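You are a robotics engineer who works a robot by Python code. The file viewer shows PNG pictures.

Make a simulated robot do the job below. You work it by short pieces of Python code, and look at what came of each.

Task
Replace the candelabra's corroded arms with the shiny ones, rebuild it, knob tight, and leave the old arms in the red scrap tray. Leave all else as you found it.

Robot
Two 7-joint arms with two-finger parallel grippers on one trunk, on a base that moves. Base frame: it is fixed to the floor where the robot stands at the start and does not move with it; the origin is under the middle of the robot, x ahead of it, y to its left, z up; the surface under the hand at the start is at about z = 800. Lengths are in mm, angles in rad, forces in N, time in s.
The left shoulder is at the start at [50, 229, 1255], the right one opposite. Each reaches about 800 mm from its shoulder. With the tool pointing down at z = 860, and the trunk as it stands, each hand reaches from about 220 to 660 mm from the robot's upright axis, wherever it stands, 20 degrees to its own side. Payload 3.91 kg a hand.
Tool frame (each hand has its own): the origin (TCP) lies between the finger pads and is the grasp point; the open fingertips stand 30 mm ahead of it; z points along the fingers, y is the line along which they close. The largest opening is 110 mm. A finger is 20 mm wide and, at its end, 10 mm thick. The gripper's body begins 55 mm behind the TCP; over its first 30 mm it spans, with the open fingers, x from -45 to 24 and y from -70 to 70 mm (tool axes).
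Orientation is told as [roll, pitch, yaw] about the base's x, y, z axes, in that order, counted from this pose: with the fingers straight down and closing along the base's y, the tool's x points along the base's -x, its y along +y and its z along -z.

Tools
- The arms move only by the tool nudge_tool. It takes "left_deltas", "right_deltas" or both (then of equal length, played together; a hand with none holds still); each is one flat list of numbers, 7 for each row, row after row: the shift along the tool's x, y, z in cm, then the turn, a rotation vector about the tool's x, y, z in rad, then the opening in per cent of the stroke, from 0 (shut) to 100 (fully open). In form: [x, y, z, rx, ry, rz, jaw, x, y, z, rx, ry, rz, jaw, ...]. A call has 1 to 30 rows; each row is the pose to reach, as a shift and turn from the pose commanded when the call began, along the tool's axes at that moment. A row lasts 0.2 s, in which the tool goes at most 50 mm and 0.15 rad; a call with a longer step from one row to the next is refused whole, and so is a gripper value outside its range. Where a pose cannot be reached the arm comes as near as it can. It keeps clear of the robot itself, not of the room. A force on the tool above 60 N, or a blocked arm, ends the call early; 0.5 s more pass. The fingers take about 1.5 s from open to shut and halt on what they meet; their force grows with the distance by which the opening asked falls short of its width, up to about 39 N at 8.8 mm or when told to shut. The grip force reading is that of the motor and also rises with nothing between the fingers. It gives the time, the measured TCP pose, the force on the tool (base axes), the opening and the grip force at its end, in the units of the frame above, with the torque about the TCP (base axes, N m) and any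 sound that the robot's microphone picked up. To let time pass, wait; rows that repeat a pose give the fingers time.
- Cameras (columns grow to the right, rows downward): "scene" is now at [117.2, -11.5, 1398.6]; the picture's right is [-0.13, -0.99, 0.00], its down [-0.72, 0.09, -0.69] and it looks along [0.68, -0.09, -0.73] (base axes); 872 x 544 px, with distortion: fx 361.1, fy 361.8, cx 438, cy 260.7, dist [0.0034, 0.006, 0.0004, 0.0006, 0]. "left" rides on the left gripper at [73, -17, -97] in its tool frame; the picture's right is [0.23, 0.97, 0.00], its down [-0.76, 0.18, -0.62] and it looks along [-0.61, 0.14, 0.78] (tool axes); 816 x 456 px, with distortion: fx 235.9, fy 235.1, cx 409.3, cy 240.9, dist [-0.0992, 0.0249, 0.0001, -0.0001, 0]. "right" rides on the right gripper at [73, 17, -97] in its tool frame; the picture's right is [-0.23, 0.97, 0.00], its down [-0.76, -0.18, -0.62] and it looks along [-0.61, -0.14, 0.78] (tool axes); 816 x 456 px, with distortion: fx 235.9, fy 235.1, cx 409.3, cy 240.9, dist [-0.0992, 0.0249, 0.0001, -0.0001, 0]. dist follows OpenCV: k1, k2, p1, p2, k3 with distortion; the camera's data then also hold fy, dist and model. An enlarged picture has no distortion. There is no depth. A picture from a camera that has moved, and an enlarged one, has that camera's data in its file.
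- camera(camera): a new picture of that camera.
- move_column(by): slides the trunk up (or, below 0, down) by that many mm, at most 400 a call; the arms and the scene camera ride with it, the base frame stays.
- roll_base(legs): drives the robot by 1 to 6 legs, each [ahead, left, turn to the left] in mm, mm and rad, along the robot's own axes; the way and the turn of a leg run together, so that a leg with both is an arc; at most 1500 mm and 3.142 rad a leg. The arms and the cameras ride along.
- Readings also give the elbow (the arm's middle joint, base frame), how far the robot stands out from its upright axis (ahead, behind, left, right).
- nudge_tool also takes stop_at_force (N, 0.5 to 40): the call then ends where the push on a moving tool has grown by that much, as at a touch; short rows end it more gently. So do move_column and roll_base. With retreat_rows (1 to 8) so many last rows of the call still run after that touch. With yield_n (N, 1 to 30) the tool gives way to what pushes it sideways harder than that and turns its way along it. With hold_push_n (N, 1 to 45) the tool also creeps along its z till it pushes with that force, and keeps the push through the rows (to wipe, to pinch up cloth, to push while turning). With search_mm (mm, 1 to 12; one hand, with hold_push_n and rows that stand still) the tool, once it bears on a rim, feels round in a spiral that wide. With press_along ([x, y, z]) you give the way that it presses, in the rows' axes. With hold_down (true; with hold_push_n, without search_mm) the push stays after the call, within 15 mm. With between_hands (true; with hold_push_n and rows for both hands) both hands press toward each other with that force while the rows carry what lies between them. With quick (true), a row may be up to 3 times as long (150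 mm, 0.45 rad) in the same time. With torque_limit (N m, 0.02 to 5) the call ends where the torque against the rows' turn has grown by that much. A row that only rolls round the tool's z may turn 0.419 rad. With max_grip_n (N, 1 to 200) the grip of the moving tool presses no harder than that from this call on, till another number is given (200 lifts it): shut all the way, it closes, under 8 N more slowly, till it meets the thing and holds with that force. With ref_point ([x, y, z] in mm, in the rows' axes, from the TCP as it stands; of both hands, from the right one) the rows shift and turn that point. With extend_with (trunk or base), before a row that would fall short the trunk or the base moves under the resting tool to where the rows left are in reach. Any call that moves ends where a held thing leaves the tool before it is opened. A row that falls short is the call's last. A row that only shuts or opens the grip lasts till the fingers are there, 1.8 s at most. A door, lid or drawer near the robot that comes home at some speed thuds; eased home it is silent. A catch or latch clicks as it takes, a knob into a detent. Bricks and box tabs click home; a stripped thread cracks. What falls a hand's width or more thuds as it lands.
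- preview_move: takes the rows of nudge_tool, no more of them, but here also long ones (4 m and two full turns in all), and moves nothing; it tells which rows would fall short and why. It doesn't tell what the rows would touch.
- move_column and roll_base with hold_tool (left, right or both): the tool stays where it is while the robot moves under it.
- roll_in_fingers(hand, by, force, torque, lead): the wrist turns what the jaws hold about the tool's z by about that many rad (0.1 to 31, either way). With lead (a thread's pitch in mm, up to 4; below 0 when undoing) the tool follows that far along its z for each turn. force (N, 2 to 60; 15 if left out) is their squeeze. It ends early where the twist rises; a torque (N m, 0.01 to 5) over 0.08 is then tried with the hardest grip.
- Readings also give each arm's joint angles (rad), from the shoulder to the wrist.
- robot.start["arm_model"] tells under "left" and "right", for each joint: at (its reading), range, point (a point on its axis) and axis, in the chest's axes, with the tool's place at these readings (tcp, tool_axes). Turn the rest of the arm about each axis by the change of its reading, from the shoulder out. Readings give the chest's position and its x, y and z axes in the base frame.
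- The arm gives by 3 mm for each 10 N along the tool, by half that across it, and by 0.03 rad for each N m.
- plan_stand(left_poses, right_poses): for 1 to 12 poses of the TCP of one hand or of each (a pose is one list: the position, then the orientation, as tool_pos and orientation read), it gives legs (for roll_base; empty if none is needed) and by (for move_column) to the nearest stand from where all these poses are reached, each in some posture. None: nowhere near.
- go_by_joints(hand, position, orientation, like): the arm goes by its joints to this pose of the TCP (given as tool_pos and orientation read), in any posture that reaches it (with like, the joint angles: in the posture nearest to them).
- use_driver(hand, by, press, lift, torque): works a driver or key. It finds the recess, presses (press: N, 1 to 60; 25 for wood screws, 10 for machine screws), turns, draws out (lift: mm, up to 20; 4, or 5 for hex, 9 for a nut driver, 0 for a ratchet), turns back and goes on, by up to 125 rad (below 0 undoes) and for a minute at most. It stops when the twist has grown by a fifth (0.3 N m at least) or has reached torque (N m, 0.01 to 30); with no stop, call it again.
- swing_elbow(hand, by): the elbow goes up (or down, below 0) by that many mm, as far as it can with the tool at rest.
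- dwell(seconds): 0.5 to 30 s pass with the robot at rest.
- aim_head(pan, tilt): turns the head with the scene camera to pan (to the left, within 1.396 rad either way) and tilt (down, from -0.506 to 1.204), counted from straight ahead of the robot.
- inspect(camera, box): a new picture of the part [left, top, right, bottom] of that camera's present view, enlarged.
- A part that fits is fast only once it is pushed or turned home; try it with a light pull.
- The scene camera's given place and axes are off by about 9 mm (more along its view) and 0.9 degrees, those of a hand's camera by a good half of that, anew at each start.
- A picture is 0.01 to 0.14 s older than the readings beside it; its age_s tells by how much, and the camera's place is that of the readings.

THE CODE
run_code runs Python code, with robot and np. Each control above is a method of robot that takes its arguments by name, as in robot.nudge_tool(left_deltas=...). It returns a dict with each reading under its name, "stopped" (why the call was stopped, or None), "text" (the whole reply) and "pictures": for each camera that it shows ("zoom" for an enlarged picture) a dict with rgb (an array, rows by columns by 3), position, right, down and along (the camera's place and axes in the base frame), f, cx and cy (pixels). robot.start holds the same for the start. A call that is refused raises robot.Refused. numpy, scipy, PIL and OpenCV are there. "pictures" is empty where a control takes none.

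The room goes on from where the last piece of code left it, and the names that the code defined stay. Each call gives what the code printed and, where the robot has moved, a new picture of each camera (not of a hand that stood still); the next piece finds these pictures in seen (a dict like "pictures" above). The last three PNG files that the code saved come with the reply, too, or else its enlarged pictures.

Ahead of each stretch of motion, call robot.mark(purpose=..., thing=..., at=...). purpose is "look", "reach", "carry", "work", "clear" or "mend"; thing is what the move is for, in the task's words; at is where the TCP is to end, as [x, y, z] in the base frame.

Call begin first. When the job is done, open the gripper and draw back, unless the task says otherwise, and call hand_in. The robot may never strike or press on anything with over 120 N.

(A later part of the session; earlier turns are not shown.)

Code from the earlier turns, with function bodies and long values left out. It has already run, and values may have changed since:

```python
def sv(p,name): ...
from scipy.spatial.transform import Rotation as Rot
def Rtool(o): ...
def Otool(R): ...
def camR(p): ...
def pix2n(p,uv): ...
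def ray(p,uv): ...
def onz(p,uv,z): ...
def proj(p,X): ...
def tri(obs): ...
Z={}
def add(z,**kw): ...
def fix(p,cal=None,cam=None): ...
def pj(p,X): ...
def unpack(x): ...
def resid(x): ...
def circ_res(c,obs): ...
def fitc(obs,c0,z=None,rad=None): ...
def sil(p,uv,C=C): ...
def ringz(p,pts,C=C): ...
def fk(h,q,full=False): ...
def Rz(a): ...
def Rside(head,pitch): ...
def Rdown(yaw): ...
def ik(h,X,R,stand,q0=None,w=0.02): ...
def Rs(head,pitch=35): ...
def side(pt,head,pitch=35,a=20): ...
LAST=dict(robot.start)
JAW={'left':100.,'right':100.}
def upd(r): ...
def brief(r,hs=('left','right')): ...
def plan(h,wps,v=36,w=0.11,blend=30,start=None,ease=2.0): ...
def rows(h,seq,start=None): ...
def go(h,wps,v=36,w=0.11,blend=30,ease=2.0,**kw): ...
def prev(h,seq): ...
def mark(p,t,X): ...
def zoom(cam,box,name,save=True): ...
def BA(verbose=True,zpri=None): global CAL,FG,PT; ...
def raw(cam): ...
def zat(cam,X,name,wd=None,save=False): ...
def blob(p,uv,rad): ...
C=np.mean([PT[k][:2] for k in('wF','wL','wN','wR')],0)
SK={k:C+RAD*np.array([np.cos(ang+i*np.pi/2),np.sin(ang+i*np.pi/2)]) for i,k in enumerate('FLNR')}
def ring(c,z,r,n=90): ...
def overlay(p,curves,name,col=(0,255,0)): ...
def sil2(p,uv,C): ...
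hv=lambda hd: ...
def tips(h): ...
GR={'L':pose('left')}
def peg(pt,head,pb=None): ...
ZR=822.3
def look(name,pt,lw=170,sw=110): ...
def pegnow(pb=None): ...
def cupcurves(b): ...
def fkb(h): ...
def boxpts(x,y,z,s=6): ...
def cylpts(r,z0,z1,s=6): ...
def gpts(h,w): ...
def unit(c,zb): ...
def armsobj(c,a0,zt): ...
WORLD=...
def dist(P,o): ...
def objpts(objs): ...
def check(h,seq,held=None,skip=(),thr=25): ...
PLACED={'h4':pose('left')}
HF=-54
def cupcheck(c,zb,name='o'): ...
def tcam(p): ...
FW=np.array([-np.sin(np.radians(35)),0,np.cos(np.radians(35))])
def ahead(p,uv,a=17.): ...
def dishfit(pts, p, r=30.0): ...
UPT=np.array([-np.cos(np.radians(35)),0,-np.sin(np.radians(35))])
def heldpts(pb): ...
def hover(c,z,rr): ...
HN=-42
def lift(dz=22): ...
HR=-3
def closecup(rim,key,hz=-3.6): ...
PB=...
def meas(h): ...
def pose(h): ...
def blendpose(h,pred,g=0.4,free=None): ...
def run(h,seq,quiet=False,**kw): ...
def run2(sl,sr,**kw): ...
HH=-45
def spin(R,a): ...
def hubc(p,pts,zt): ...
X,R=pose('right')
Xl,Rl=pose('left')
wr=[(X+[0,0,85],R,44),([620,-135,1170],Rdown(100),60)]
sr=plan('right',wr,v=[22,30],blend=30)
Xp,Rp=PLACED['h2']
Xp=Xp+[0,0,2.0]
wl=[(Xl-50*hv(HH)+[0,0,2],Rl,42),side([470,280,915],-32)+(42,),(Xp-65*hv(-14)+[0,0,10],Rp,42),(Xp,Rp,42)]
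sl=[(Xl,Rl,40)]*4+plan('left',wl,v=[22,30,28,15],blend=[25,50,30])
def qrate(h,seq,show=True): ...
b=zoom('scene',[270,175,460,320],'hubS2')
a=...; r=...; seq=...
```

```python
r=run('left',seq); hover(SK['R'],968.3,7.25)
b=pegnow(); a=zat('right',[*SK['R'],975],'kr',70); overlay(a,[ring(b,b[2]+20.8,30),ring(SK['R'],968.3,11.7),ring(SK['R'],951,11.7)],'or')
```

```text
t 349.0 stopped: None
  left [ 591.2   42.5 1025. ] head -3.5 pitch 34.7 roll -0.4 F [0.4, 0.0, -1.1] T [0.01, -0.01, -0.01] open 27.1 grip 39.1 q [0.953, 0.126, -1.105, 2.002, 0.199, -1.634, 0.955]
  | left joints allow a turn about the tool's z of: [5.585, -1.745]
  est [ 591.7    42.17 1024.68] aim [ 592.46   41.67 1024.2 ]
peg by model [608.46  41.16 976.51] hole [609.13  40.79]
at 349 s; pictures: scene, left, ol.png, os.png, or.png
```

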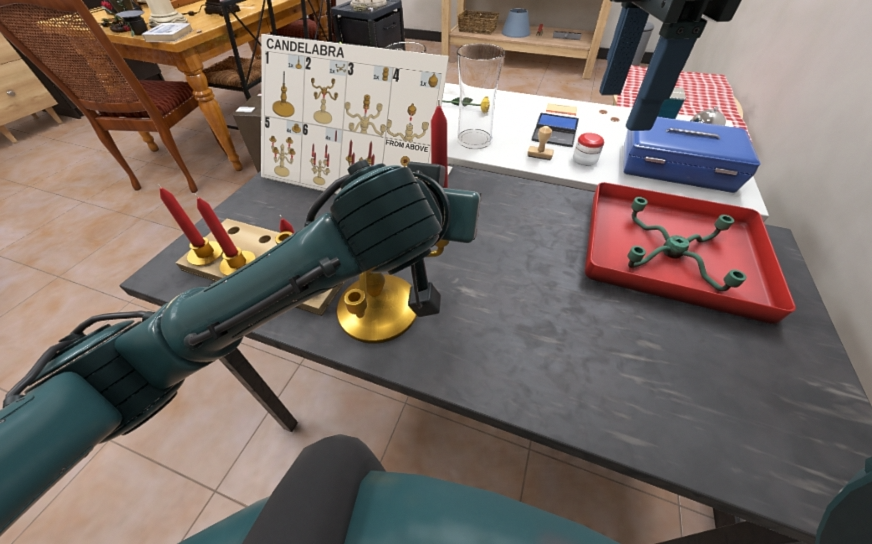

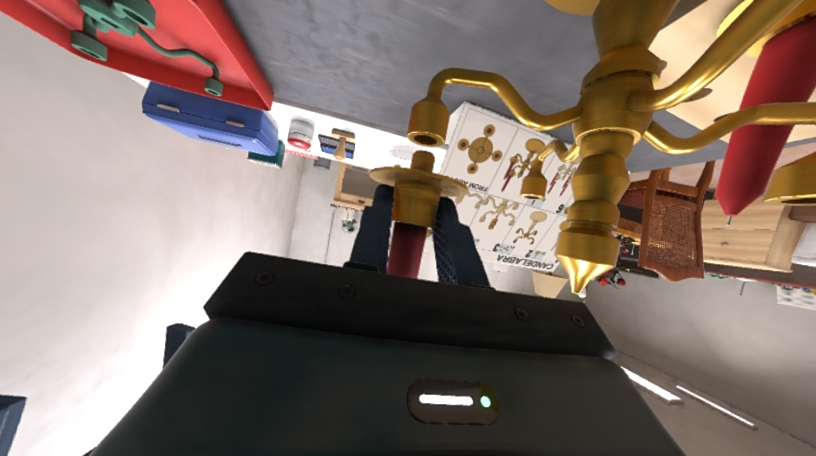

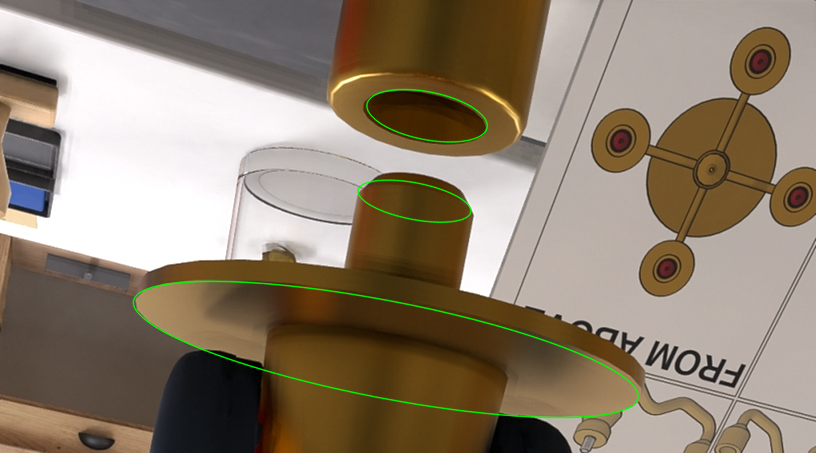

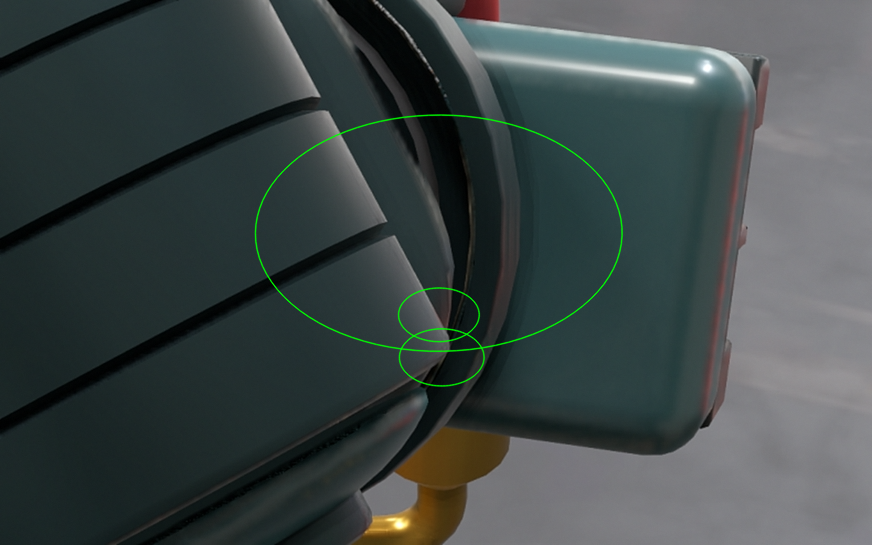

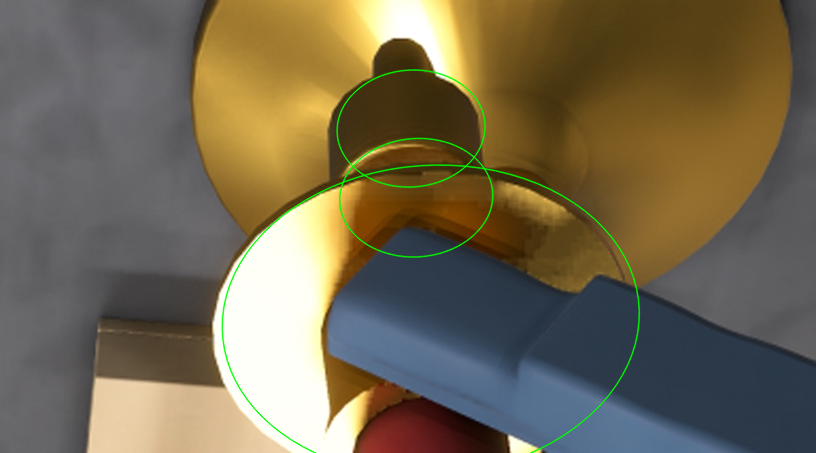

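```python
X,R=pose('left'); d=np.array([0.55,-0.45,0])
r=go('left',[(X+d+[0,0,-4],R),(X+d+[0,0,-28],R)],v=4.5,blend=2,stop_at_force=4)
print('peg',pegnow())
a_=zat('left',pegnow()+[0,0,16],'kl',150,True)
```

```text
t 351.2 stopped: stopped in row 9 (left hand): the force on the tool changed by as much as was asked; the commanded pose now lies on the row's line, as far along as the tool got
  left [ 592.8   41.9 1002.2] head -3.6 pitch 34.6 roll -0.4 F [-0.4, 0.5, 0.3] T [0.01, 0.01, -0.02] open 27.1 grip 39.1 q [0.911, 0.141, -1.136, 1.988, 0.157, -1.585, 0.967]
  | left joints allow a turn about the tool's z of: [5.411, -1.571]
  | stopped in row 9 (left hand): the force on the tool changed by as much as was asked; the commanded pose now lies on the row's line, as far along as the tool got
  est [ 592.44   41.78 1002.2 ] aim [592.25  41.72 996.68]
peg [609.27  40.68 954.06]
at 351 s; pictures: scene, left, kl.png
```

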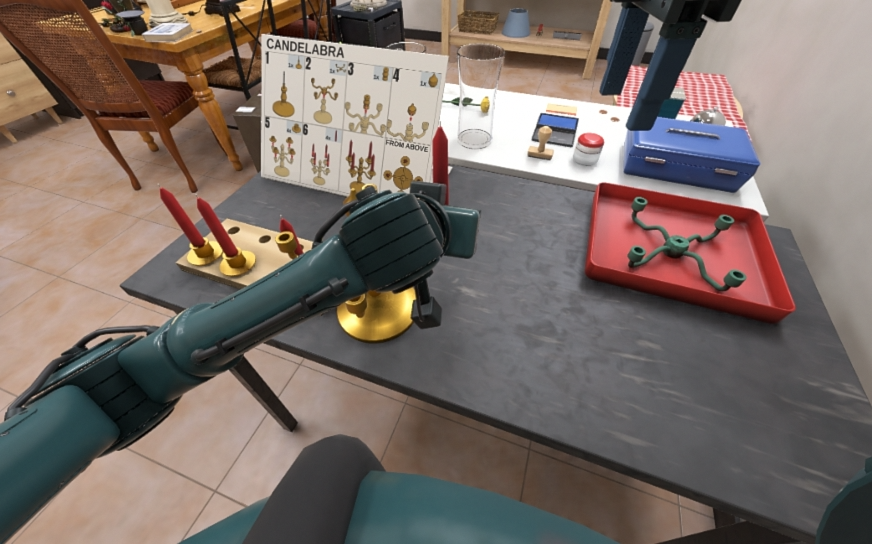

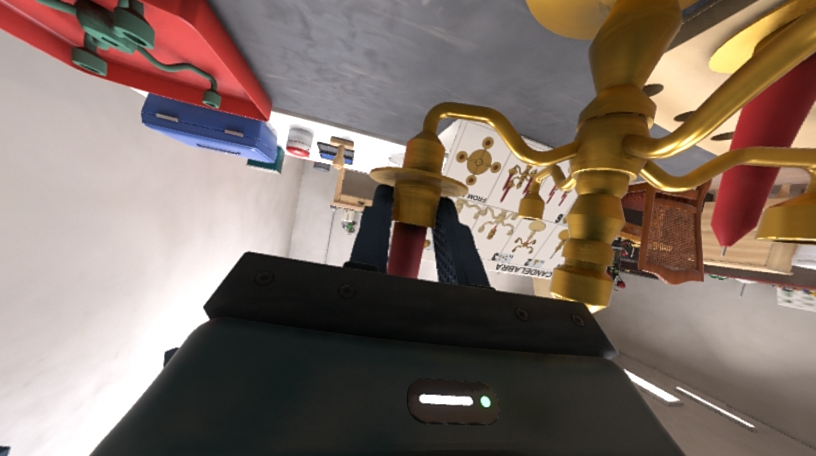

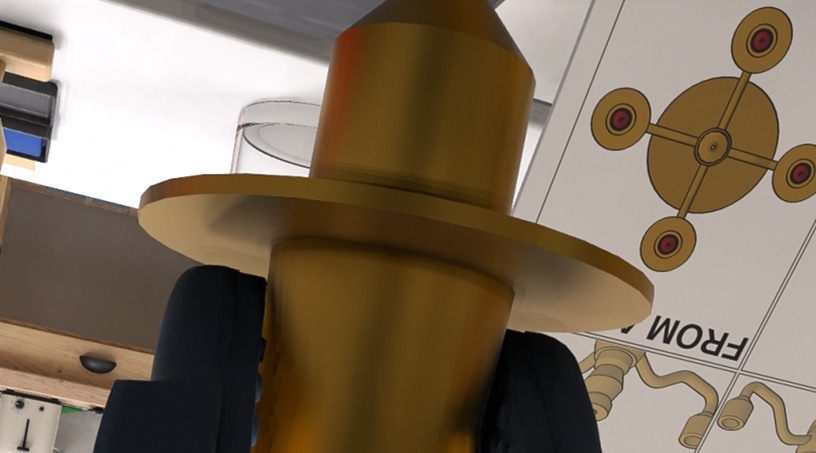

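```python
WORLD['R']=unit(SK['R'],953.2)
X,R=pose('left')
mark('clear','cup in the right socket',X)
r=run('left',[(X,R,42)],quiet=True)
Xp,Rp=PLACED['h3']; Xp=side([*PT['h3'][:2],846.5],-12.3)[0]; Rp=Rs(-12.3)
w=[(X-60*hv(HR)+[0,0,8],R),side([505,110,1012],-12),side([515,270,1010],-20),(Xp-65*hv(-12)+[0,0,12],Rp),(Xp,Rp)]
seq=plan('left',w,v=[20,28,32,32,15],blend=[30,50,70,30]); check('left',seq); 
if qrate('left',seq)<0.17:
    mark('reach','cup with its candle for the near socket',Xp)
    r=run('left',seq); cupcheck(PT['h3'],807.5)
```

```text
24 rows; near: fingers-R 3@-0.5, fingers-h3 4@23.0, fingers-rack 10@23.0, fingers-h4 11@22.5, fingers-new 14@-0.5
left joint step/row [0.02 0.05 0.07 0.07 0.11 0.11 0.12 0.14 0.14 0.14 0.15 0.15 0.1  0.09 0.08 0.08 0.09 0.1  0.1  0.06 0.05 0.05 0.04 0.01]
t 357.1 stopped: None
  left [606.4 411.3 859.1] head -12.1 pitch 35.1 roll 0.1 F [-0.1, 0.0, 0.2] T [0.01, 0.0, 0.02] open 45.7 grip 0.0 q [0.623, 0.932, -0.834, 1.546, 1.176, -0.515, -0.14]
  | left joints allow a turn about the tool's z of: [5.934, -4.189]
  est [607.33 411.69 858.65] aim [608.73 412.29 857.97]
model cup ahead 17.6 left 0.9
at 357 s; pictures: scene, left, ol.png, os.png
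```

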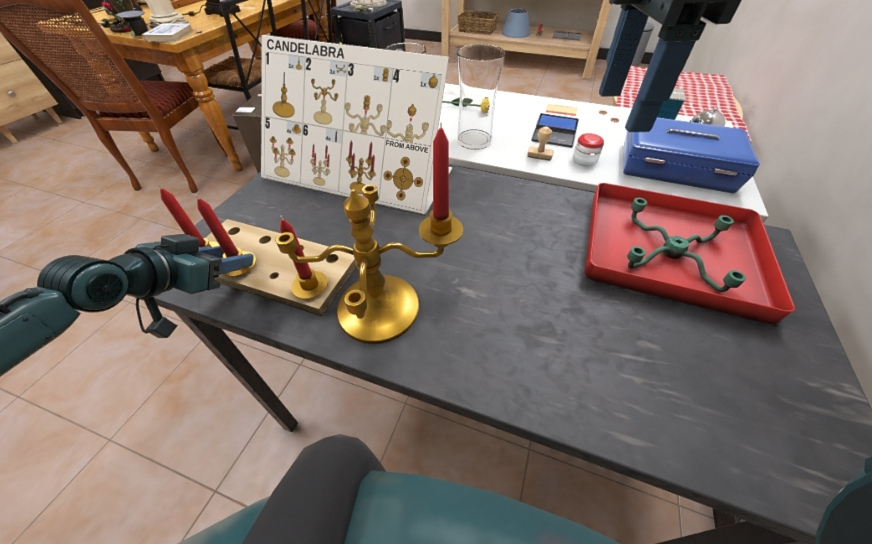

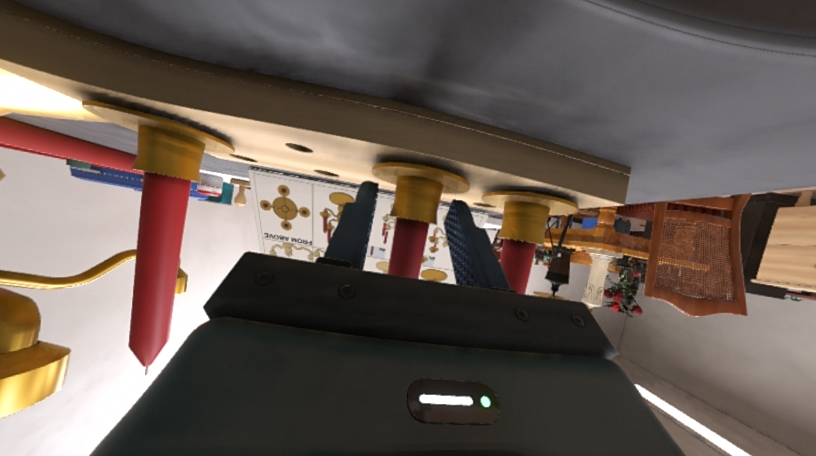

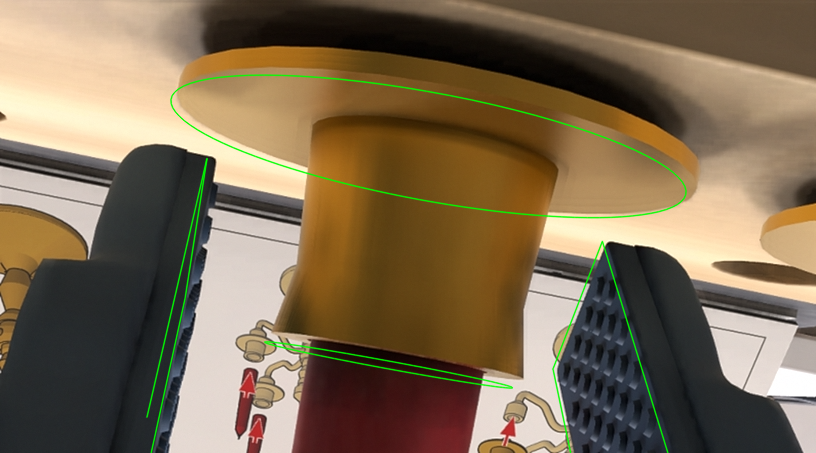

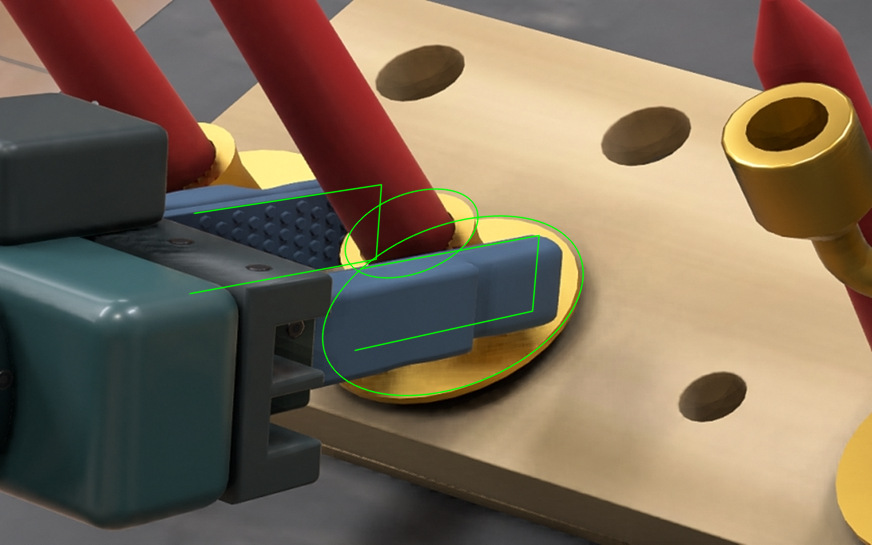

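```python
def closecup(rim,key,hz=-3.6,da=0.):
    now=ahead(Z['cl'],rim); dy=now.mean(0)[1]-1.0; dz=now.mean(0)@UPT-hz; print('dy',dy,'rim width',now[1,1]-now[0,1],'dz',dz)
    X,R=pose('left'); Xc=X+dy*R[:,1]+[0,0,dz]+da*(R@FW)
    r=run('left',[(Xc,R,38),(Xc,R,0)]); GR[key]=pose('left'); return r
r=closecup([(273,331),(523,377)],'h3',da=0.8)
mark('carry','cup with its candle to the near socket',peg([*SK['N'],953],HN)[0])
if 24<r['left_opening']<30:
    r=lift(); WORLD.pop('h3')
    w=[peg([*PT['h3'][:2],ZR+55],-12),peg([520,335,990],-24),peg([484,150,1005],-40),peg([*SK['N'],990],HN),peg([*SK['N'],976],HN)]
    seq=plan('left',w,v=[22,32,30,14,8],blend=[30,60,14,7]); check('left',seq,heldpts(PB))
    if r['stopped'] is None and qrate('left',seq)<0.17:
        r=run('left',seq); hover(SK['N'],968.3,7.25)
        b=pegnow(); overlay(Z['ks'],[ring(b,b[2]+20.8,30),ring(SK['N'],968.3,11.7),ring(SK['N'],951,11.7)],'os')
```

```text
dy 0.793890553763557 rim width 30.15339760705134 dz -2.4563412163436564
t 357.8 stopped: None
  left [607.3 413.2 856. ] head -12.1 pitch 35.1 roll 0.1 F [0.7, -0.2, 0.1] T [0.01, -0.02, -0.01] open 27.9 grip 39.2 q [0.623, 0.929, -0.834, 1.539, 1.185, -0.511, -0.15]
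  | left joints allow a turn about the tool's z of: [5.934, -4.189]
  est [607.94 412.62 856.12] aim [608.28 412.3  856.19]
t 359.6 stopped: None
  left [609.  413.8 877.5] head -12.1 pitch 35.2 roll 0.1 F [-0.3, -0.7, -1.0] T [-0.01, 0.03, 0.0] open 27.8 grip 38.9 q [0.648, 0.949, -0.819, 1.578, 1.178, -0.559, -0.113]
  | left joints allow a turn about the tool's z of: [5.934, -4.189]
  est [608.31 413.03 877.91] aim [607.94 412.62 878.12]
20 rows; near: held-new 8@19.0, held-rack 10@-0.5
left joint step/row [0.01 0.03 0.05 0.08 0.1  0.09 0.09 0.08 0.08 0.06 0.05 0.06 0.07 0.08 0.08 0.04 0.04 0.03 0.02 0.01]
t 363.9 stopped: None
  left [ 471.5  131.1 1023.3] head -41.5 pitch 35.2 roll 0.1 F [0.1, 0.8, -1.8] T [0.06, 0.03, 0.05] open 27.8 grip 39.1 q [0.822, 0.864, -0.878, 2.428, 1.005, -1.049, 0.347]
  | left joints allow a turn about the tool's z of: [4.887, -3.316]
  est [ 471.49  131.66 1023.66] aim [ 471.46  132.5  1024.2 ]
peg by model [483.9  120.57 975.44] hole [483.87 121.33]
at 364 s; pictures: scene, left, ol.png, os.png
```

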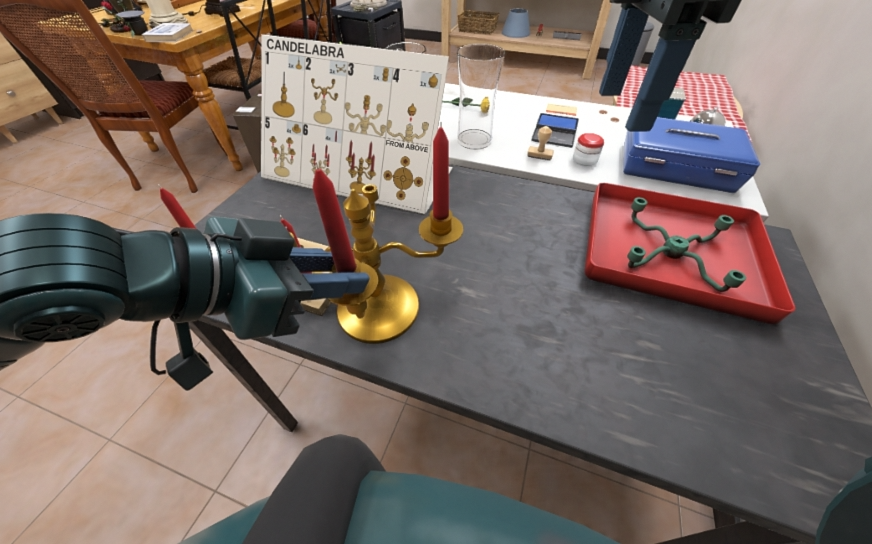

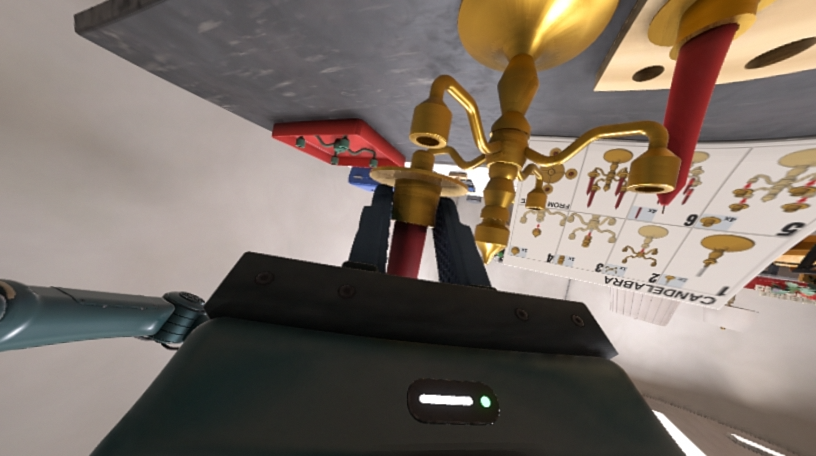

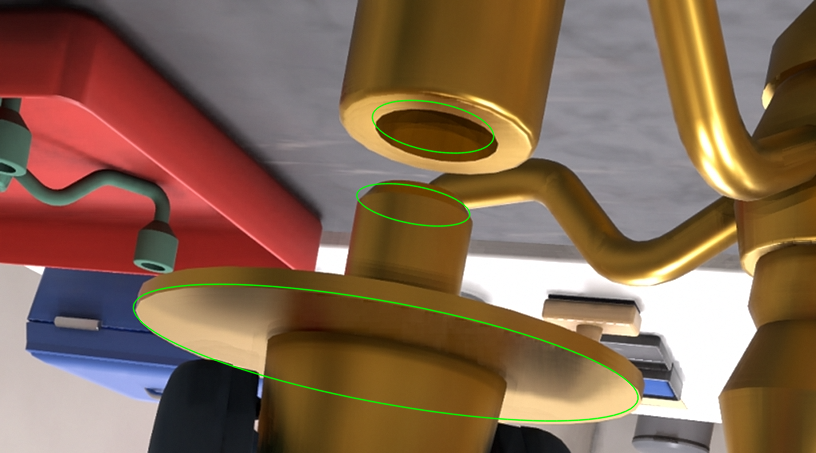

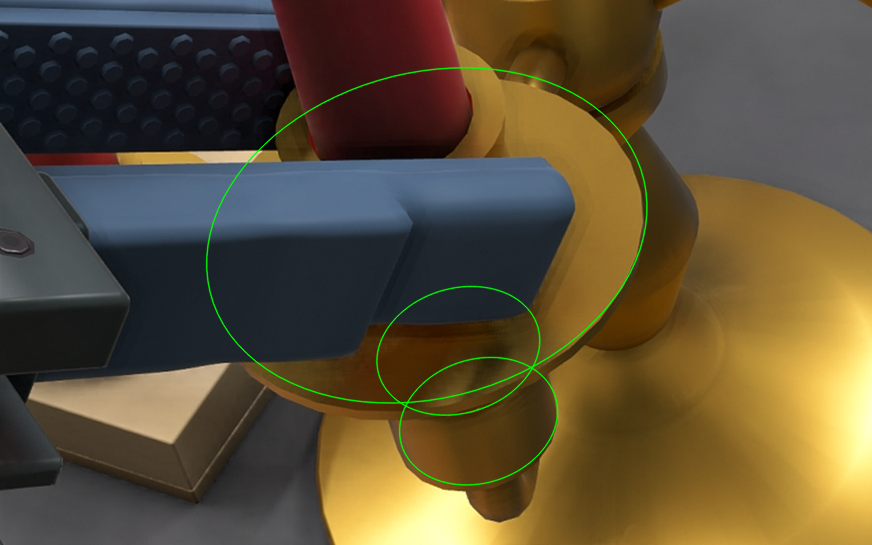

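```python
X,R=pose('left'); d=1.0*R[:,1]
r=go('left',[(X+d+[0,0,-3],R),(X+d+[0,0,-27],R)],v=[3,4.5],blend=1.5,stop_at_force=4)
print('peg',pegnow())
a_=zat('left',pegnow()+[0,0,16],'kl',150,True)
```

```text
t 366.1 stopped: stopped in row 9 (left hand): the force on the tool changed by as much as was asked; the commanded pose now lies on the row's line, as far along as the tool got
  left [ 472.1  132.7 1001.8] head -41.5 pitch 35.2 roll 0.1 F [-0.2, 0.4, -0.1] T [0.0, 0.02, -0.01] open 27.8 grip 38.9 q [0.763, 0.874, -0.904, 2.414, 0.949, -0.998, 0.323]
  | left joints allow a turn about the tool's z of: [4.887, -3.316]
  | stopped in row 9 (left hand): the force on the tool changed by as much as was asked; the commanded pose now lies on the row's line, as far along as the tool got
  est [ 472.13  132.51 1001.8 ] aim [472.15 132.41 996.66]
peg [484.55 121.47 953.57]
at 366 s; pictures: scene, left, kl.png
```

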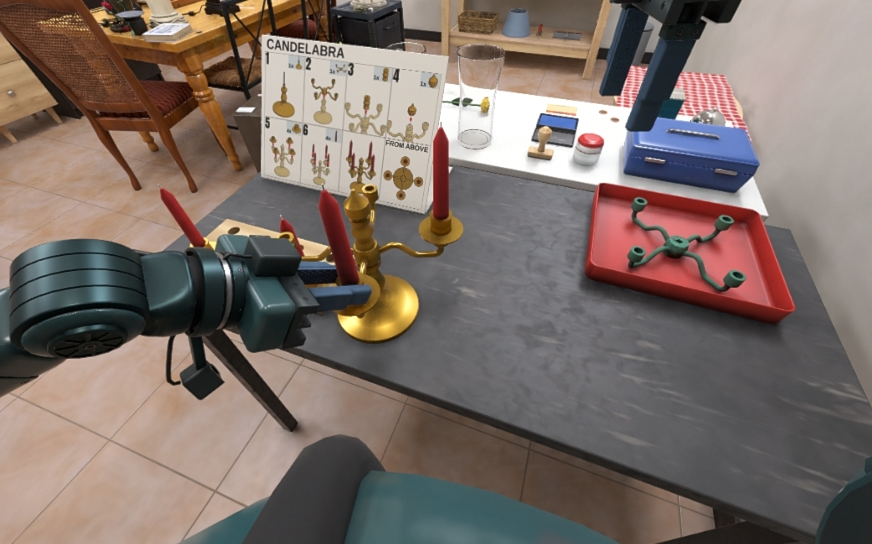

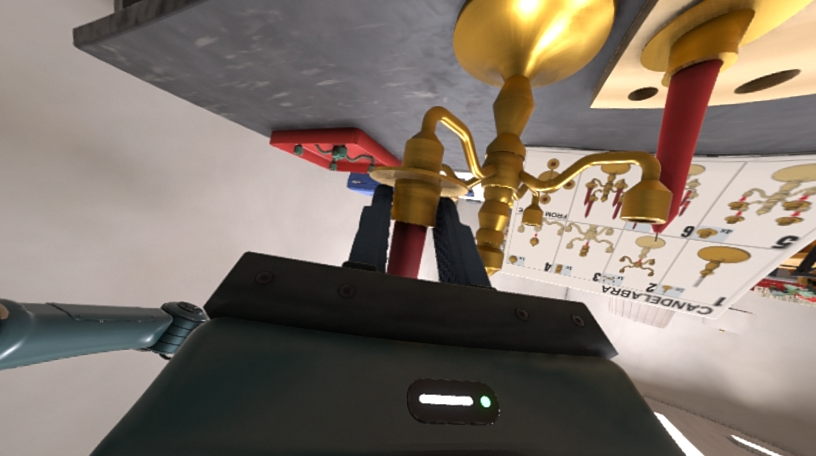

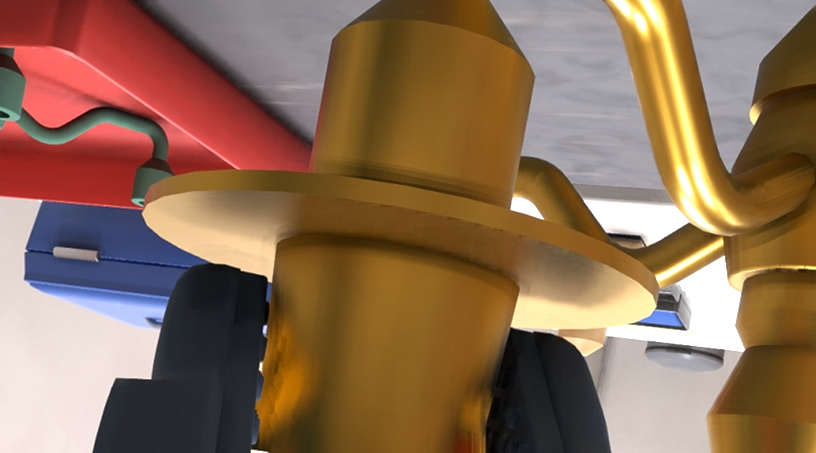

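```python
WORLD['N']=unit(SK['N'],953.2)
X,R=pose('left')
mark('clear','cup in the near socket',X)
r=run('left',[(X,R,42)],quiet=True)
Xp,Rp=side([*PT['h1'][:2],846.5],HF)
w=[(X-62*hv(HN)+[0,0,6],R),side([475,285,905],-48),(Xp-65*hv(HF)+[0,0,10],Rp),(Xp,Rp)]
seq=plan('left',w,v=[20,30,26,15],blend=[30,50,30]); check('left',seq); prev('left',seq)
if qrate('left',seq)<0.17:
    mark('reach','cup with its candle for the far socket',Xp)
    r=run('left',seq); cupcheck(PT['h1'],807.5)
```

```text
18 rows; near: fingers-N 2@-0.5, fingers-h1 4@17.0, fingers-rack 10@17.0, fingers-new 13@-0.5
18 rows: every row is in reach
left joint step/row [0.02 0.06 0.1  0.11 0.14 0.15 0.17 0.17 0.12 0.12 0.12 0.13 0.11 0.04 0.04 0.03 0.03 0.01]
at 367 s; pictures: scene, left
```

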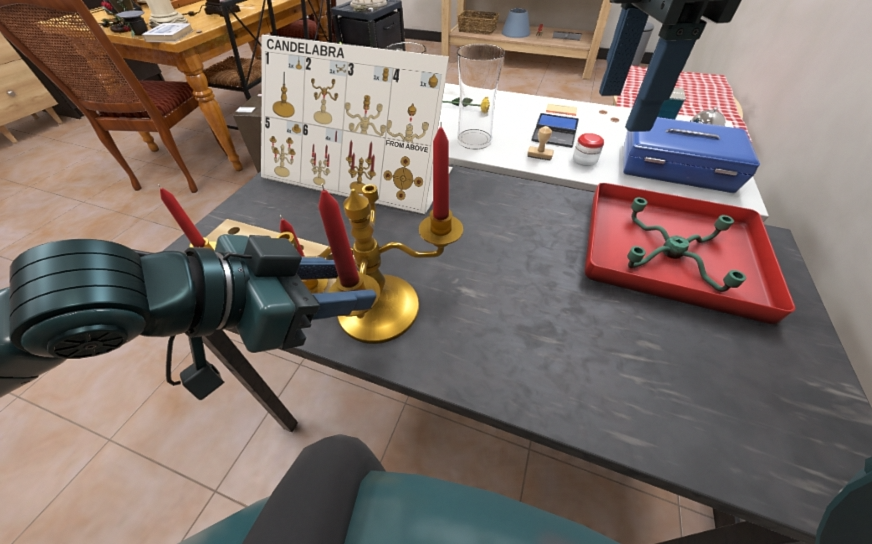

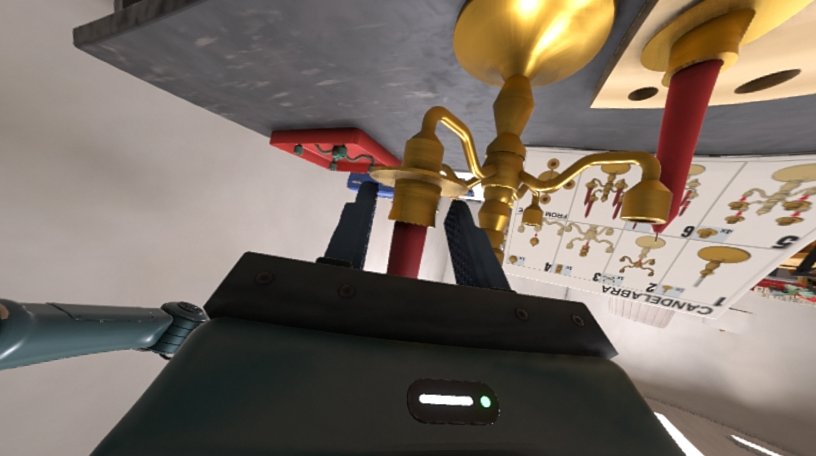

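```python
seq=plan('left',w,v=[20,24,24,15],blend=[30,50,30])
if qrate('left',seq)<0.17:
    mark('reach','cup with its candle for the far socket',Xp)
    r=run('left',seq); cupcheck(PT['h1'],807.5)
```

```text
left joint step/row [0.02 0.06 0.09 0.1  0.11 0.11 0.13 0.14 0.13 0.11 0.1  0.11 0.11 0.12 0.09 0.04 0.03 0.03 0.03 0.01]
t 371.0 stopped: None
  left [587.7 275.5 858.1] head -54.1 pitch 34.9 roll -0.1 F [-0.1, 0.6, 0.3] T [0.01, 0.0, 0.0] open 45.7 grip 0.0 q [0.733, 0.796, -0.922, 1.485, 1.819, -0.862, -1.047]
  | left joints allow a turn about the tool's z of: [1.92, -4.538]
  est [587.53 275.95 858.05] aim [587.27 276.63 857.97]
model cup ahead 15.7 left 0.2
at 371 s; pictures: scene, left, ol.png, os.png
```

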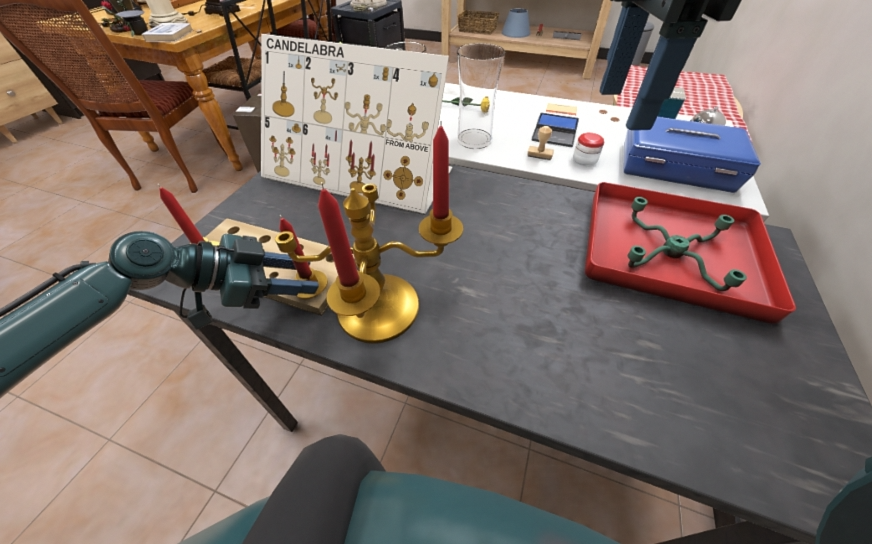

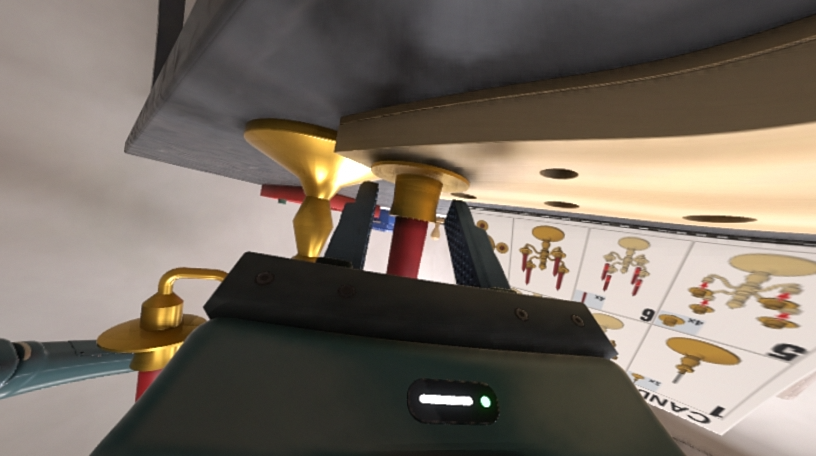

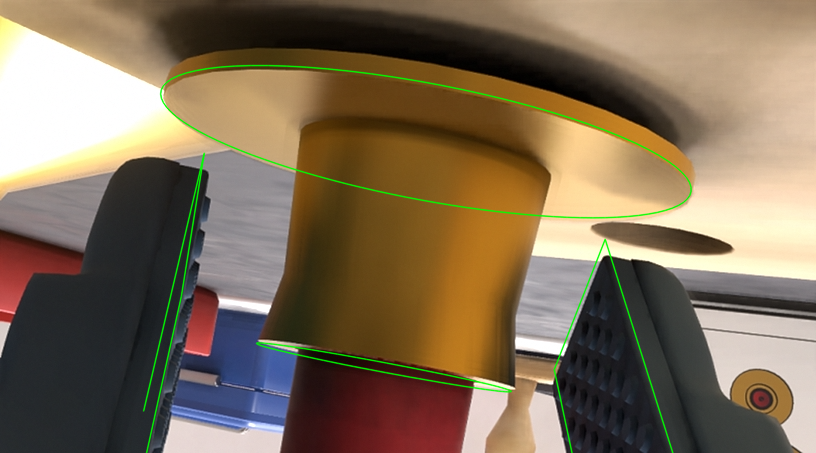

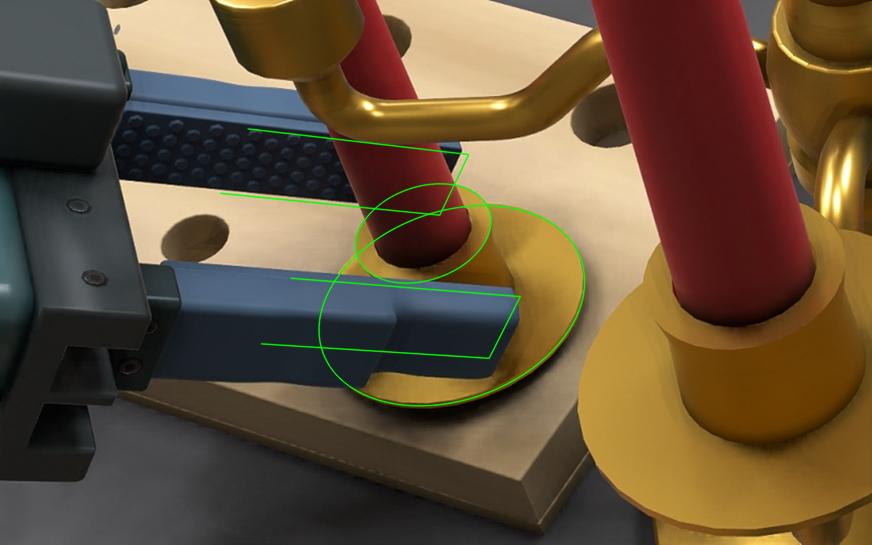

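```python
r=closecup([(259,340),(515,387)],'h1',da=-0.5)
mark('carry','cup with its candle to the far socket',peg([*SK['F'],953],HF)[0])
if 24<r['left_opening']<30:
    r=lift(); WORLD.pop('h1')
    w=[peg([618,289,ZR+22],HF),peg([622,294,945],HF),peg([640,255,995],HF),peg([*SK['F'],992],HF),peg([*SK['F'],976],HF)]
    seq=plan('left',w,v=[14,24,22,20,8],blend=[14,25,30,10]); check('left',seq,heldpts(PB))
    if r['stopped'] is None and qrate('left',seq)<0.17:
        r=run('left',seq); hover(SK['F'],968.3,7.25)
        b=pegnow(); overlay(Z['ks'],[ring(b,b[2]+20.8,30),ring(SK['F'],968.3,11.7),ring(SK['F'],968.3,7.25)],'os')
```

```text
dy 0.11060050068838922 rim width 30.49054240507629 dz -2.9853339829771994
t 371.7 stopped: None
  left [587.9 277.3 856.7] head -54.1 pitch 34.9 roll -0.1 F [-0.7, -0.2, 1.8] T [0.0, 0.03, -0.03] open 26.1 grip 38.8 q [0.73, 0.792, -0.92, 1.478, 1.82, -0.86, -1.056]
  | left joints allow a turn about the tool's z of: [1.92, -4.538]
  est [587.53 276.73 855.64] aim [587.32 276.42 855.06]
t 373.3 stopped: None
  left [586.2 277.9 876.5] head -54.0 pitch 35.0 roll -0.1 F [-0.7, -0.3, -2.4] T [0.05, 0.03, -0.03] open 26.0 grip 38.8 q [0.756, 0.817, -0.913, 1.524, 1.81, -0.88, -0.997]
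  | left joints allow a turn about the tool's z of: [1.92, -4.538]
  est [587.06 277.14 877.24] aim [587.53 276.73 877.64]
19 rows; near: held-rack 7@-0.5, held-new 8@18.0
left joint step/row [0.01 0.03 0.04 0.03 0.04 0.04 0.04 0.04 0.04 0.04 0.04 0.04 0.04 0.05 0.05 0.05 0.01 0.01 0.  ]
t 377.3 stopped: None
  left [ 679.4  179.4 1024.6] head -53.8 pitch 34.9 roll 0.3 F [-0.4, -0.5, -1.4] T [0.06, 0.0, -0.03] open 26.0 grip 38.5 q [1.166, 0.511, -0.995, 1.405, 1.634, -1.011, -0.586]
  | left joints allow a turn about the tool's z of: [2.269, -3.665]
  est [ 679.58  179.47 1024.44] aim [ 679.85  179.56 1024.2 ]
peg by model [689.49 165.98 976.25] hole [689.67 166.05]
at 377 s; pictures: scene, left, ol.png, os.png
```

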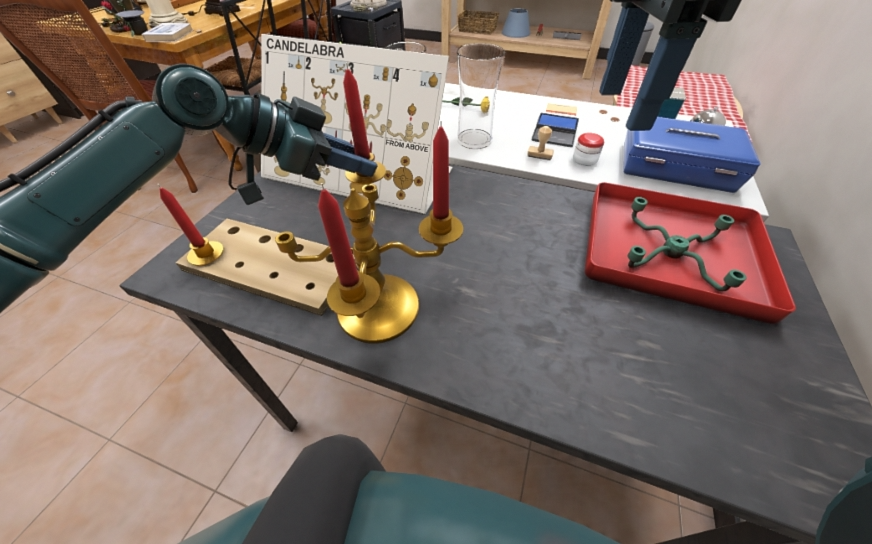

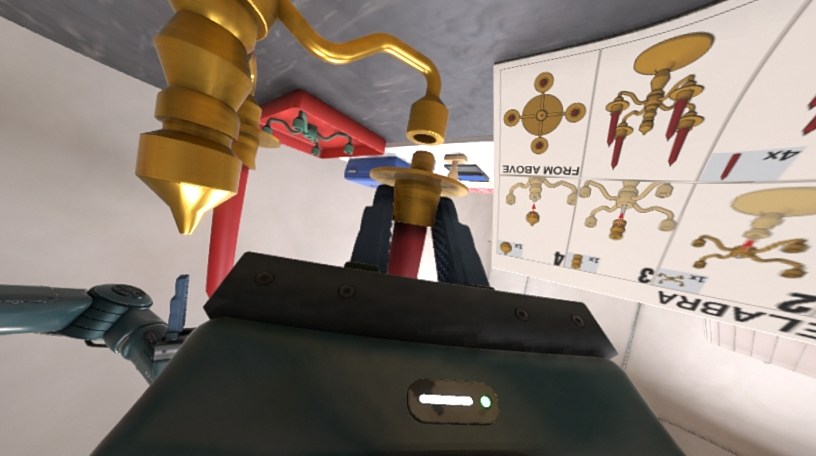

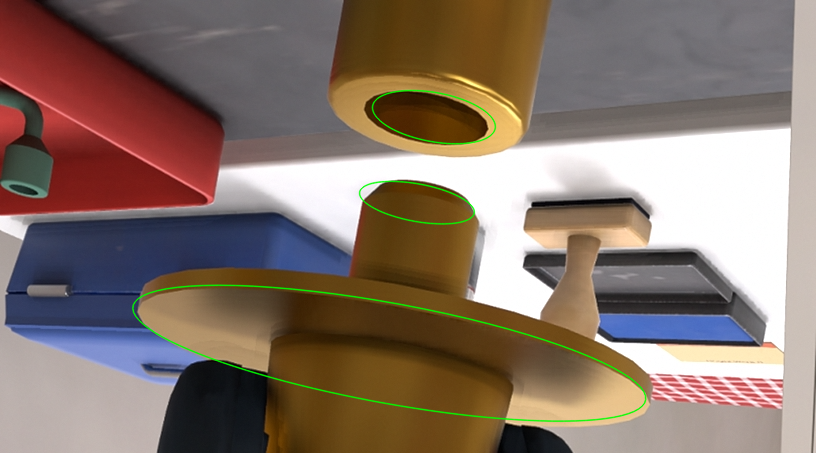

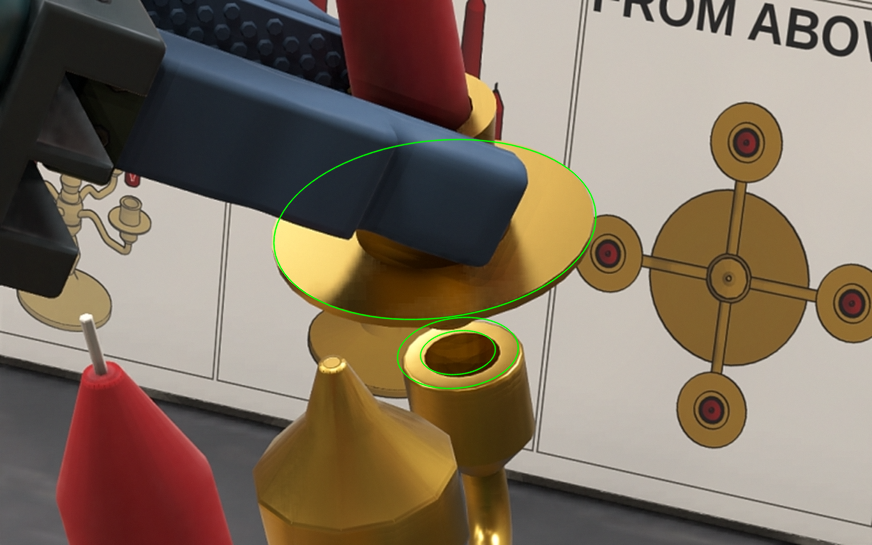

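```python
X,R=pose('left'); d=-0.7*R[:,1]+0.6*hv(HF)
r=go('left',[(X+d+[0,0,-3],R),(X+d+[0,0,-28],R)],v=[3,4.5],blend=1.5,stop_at_force=4)
print('peg',pegnow())
a_=zat('left',pegnow()+[0,0,16],'kl',150,True)
```

```text
t 379.6 stopped: stopped in row 9 (left hand): the force on the tool changed by as much as was asked; the commanded pose now lies on the row's line, as far along as the tool got
  left [ 680.   177.9 1001. ] head -53.8 pitch 34.8 roll 0.3 F [0.4, 0.6, -0.1] T [-0.01, 0.0, -0.01] open 26.0 grip 39.0 q [1.127, 0.513, -1.019, 1.398, 1.634, -0.965, -0.621]
  | left joints allow a turn about the tool's z of: [2.269, -3.665]
  | stopped in row 9 (left hand): the force on the tool changed by as much as was asked; the commanded pose now lies on the row's line, as far along as the tool got
  est [ 679.59  178.33 1001.  ] aim [679.37 178.57 996.44]
peg [689.57 164.85 952.83]
at 380 s; pictures: scene, left, kl.png
```

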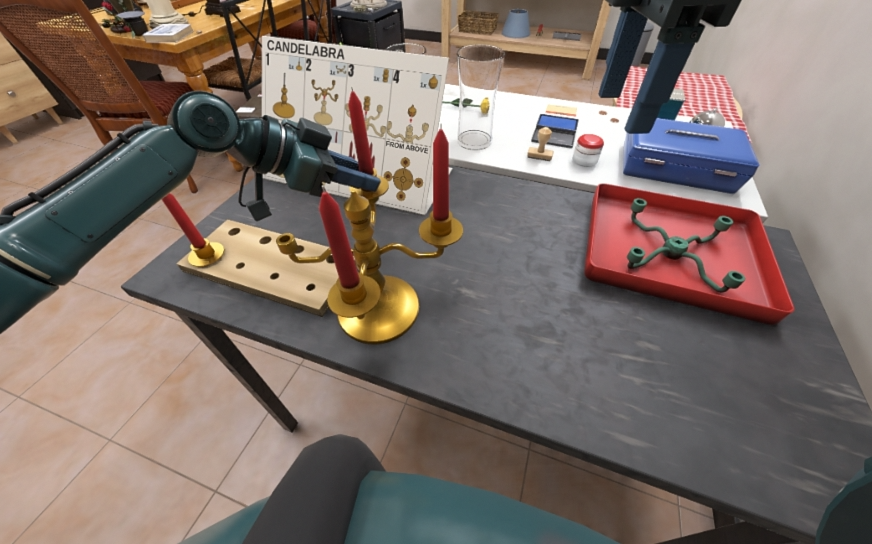

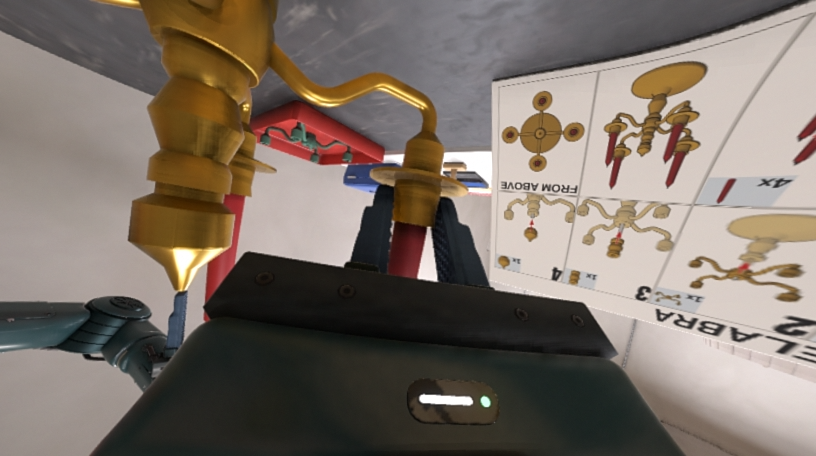

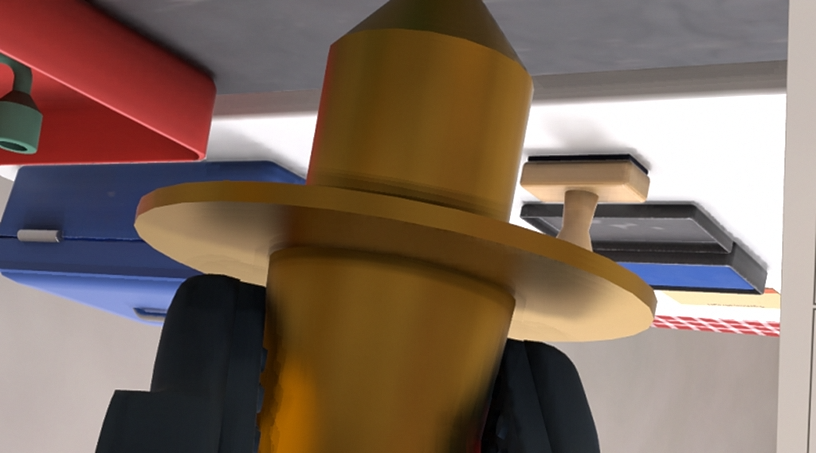

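```python
WORLD['F']=unit(SK['F'],953.2)
X,R=pose('left')
Xp,Rp=side([637.8,480.8,846.8],-10)
w=[(X-75*hv(HF)+[0,0,12],R),side([575,385,1010],-36),(Xp-65*hv(-10)+[0,0,12],Rp),(Xp,Rp)]
JAW['left']=42.; seq=plan('left',w,v=[18,26,26,15],w=0.08,blend=[30,50,30]); check('left',seq); prev('left',seq); JAW['left']=0.
if qrate('left',seq)<0.17:
    mark('clear','cup in the far socket',X)
    r=run('left',[(X,R,42)],quiet=True)
    mark('reach','cup with its candle for the left socket',Xp)
    r=run('left',seq); cupcheck(np.array([637.8,480.8]),807.5)
```

```text
24 rows; near: fingers-F 2@-0.5, fingers-h4 4@23.0, fingers-rack 11@23.0, body-new 11@-0.5, fingers-new 13@-0.5, body-col 20@-0.5
24 rows: every row is in reach
left joint step/row [0.01 0.03 0.05 0.05 0.04 0.06 0.07 0.07 0.07 0.06 0.06 0.05 0.07 0.07 0.07 0.07 0.07 0.06 0.08 0.06 0.05 0.05 0.04 0.01]
t 385.4 stopped: None
  left [622.3 484.4 859.6] head -10.1 pitch 35.2 roll -0.1 F [0.3, 0.0, -0.8] T [0.0, -0.02, 0.01] open 46.3 grip 0.1 q [0.752, 0.93, -0.913, 1.288, 1.559, -0.499, -0.503]
  | left joints allow a turn about the tool's z of: [2.443, -3.491]
  est [622.05 484.1  859.07] aim [621.67 483.64 858.27]
model cup ahead 16.1 left -0.5
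at 385 s; pictures: scene, left, ol.png, os.png
```

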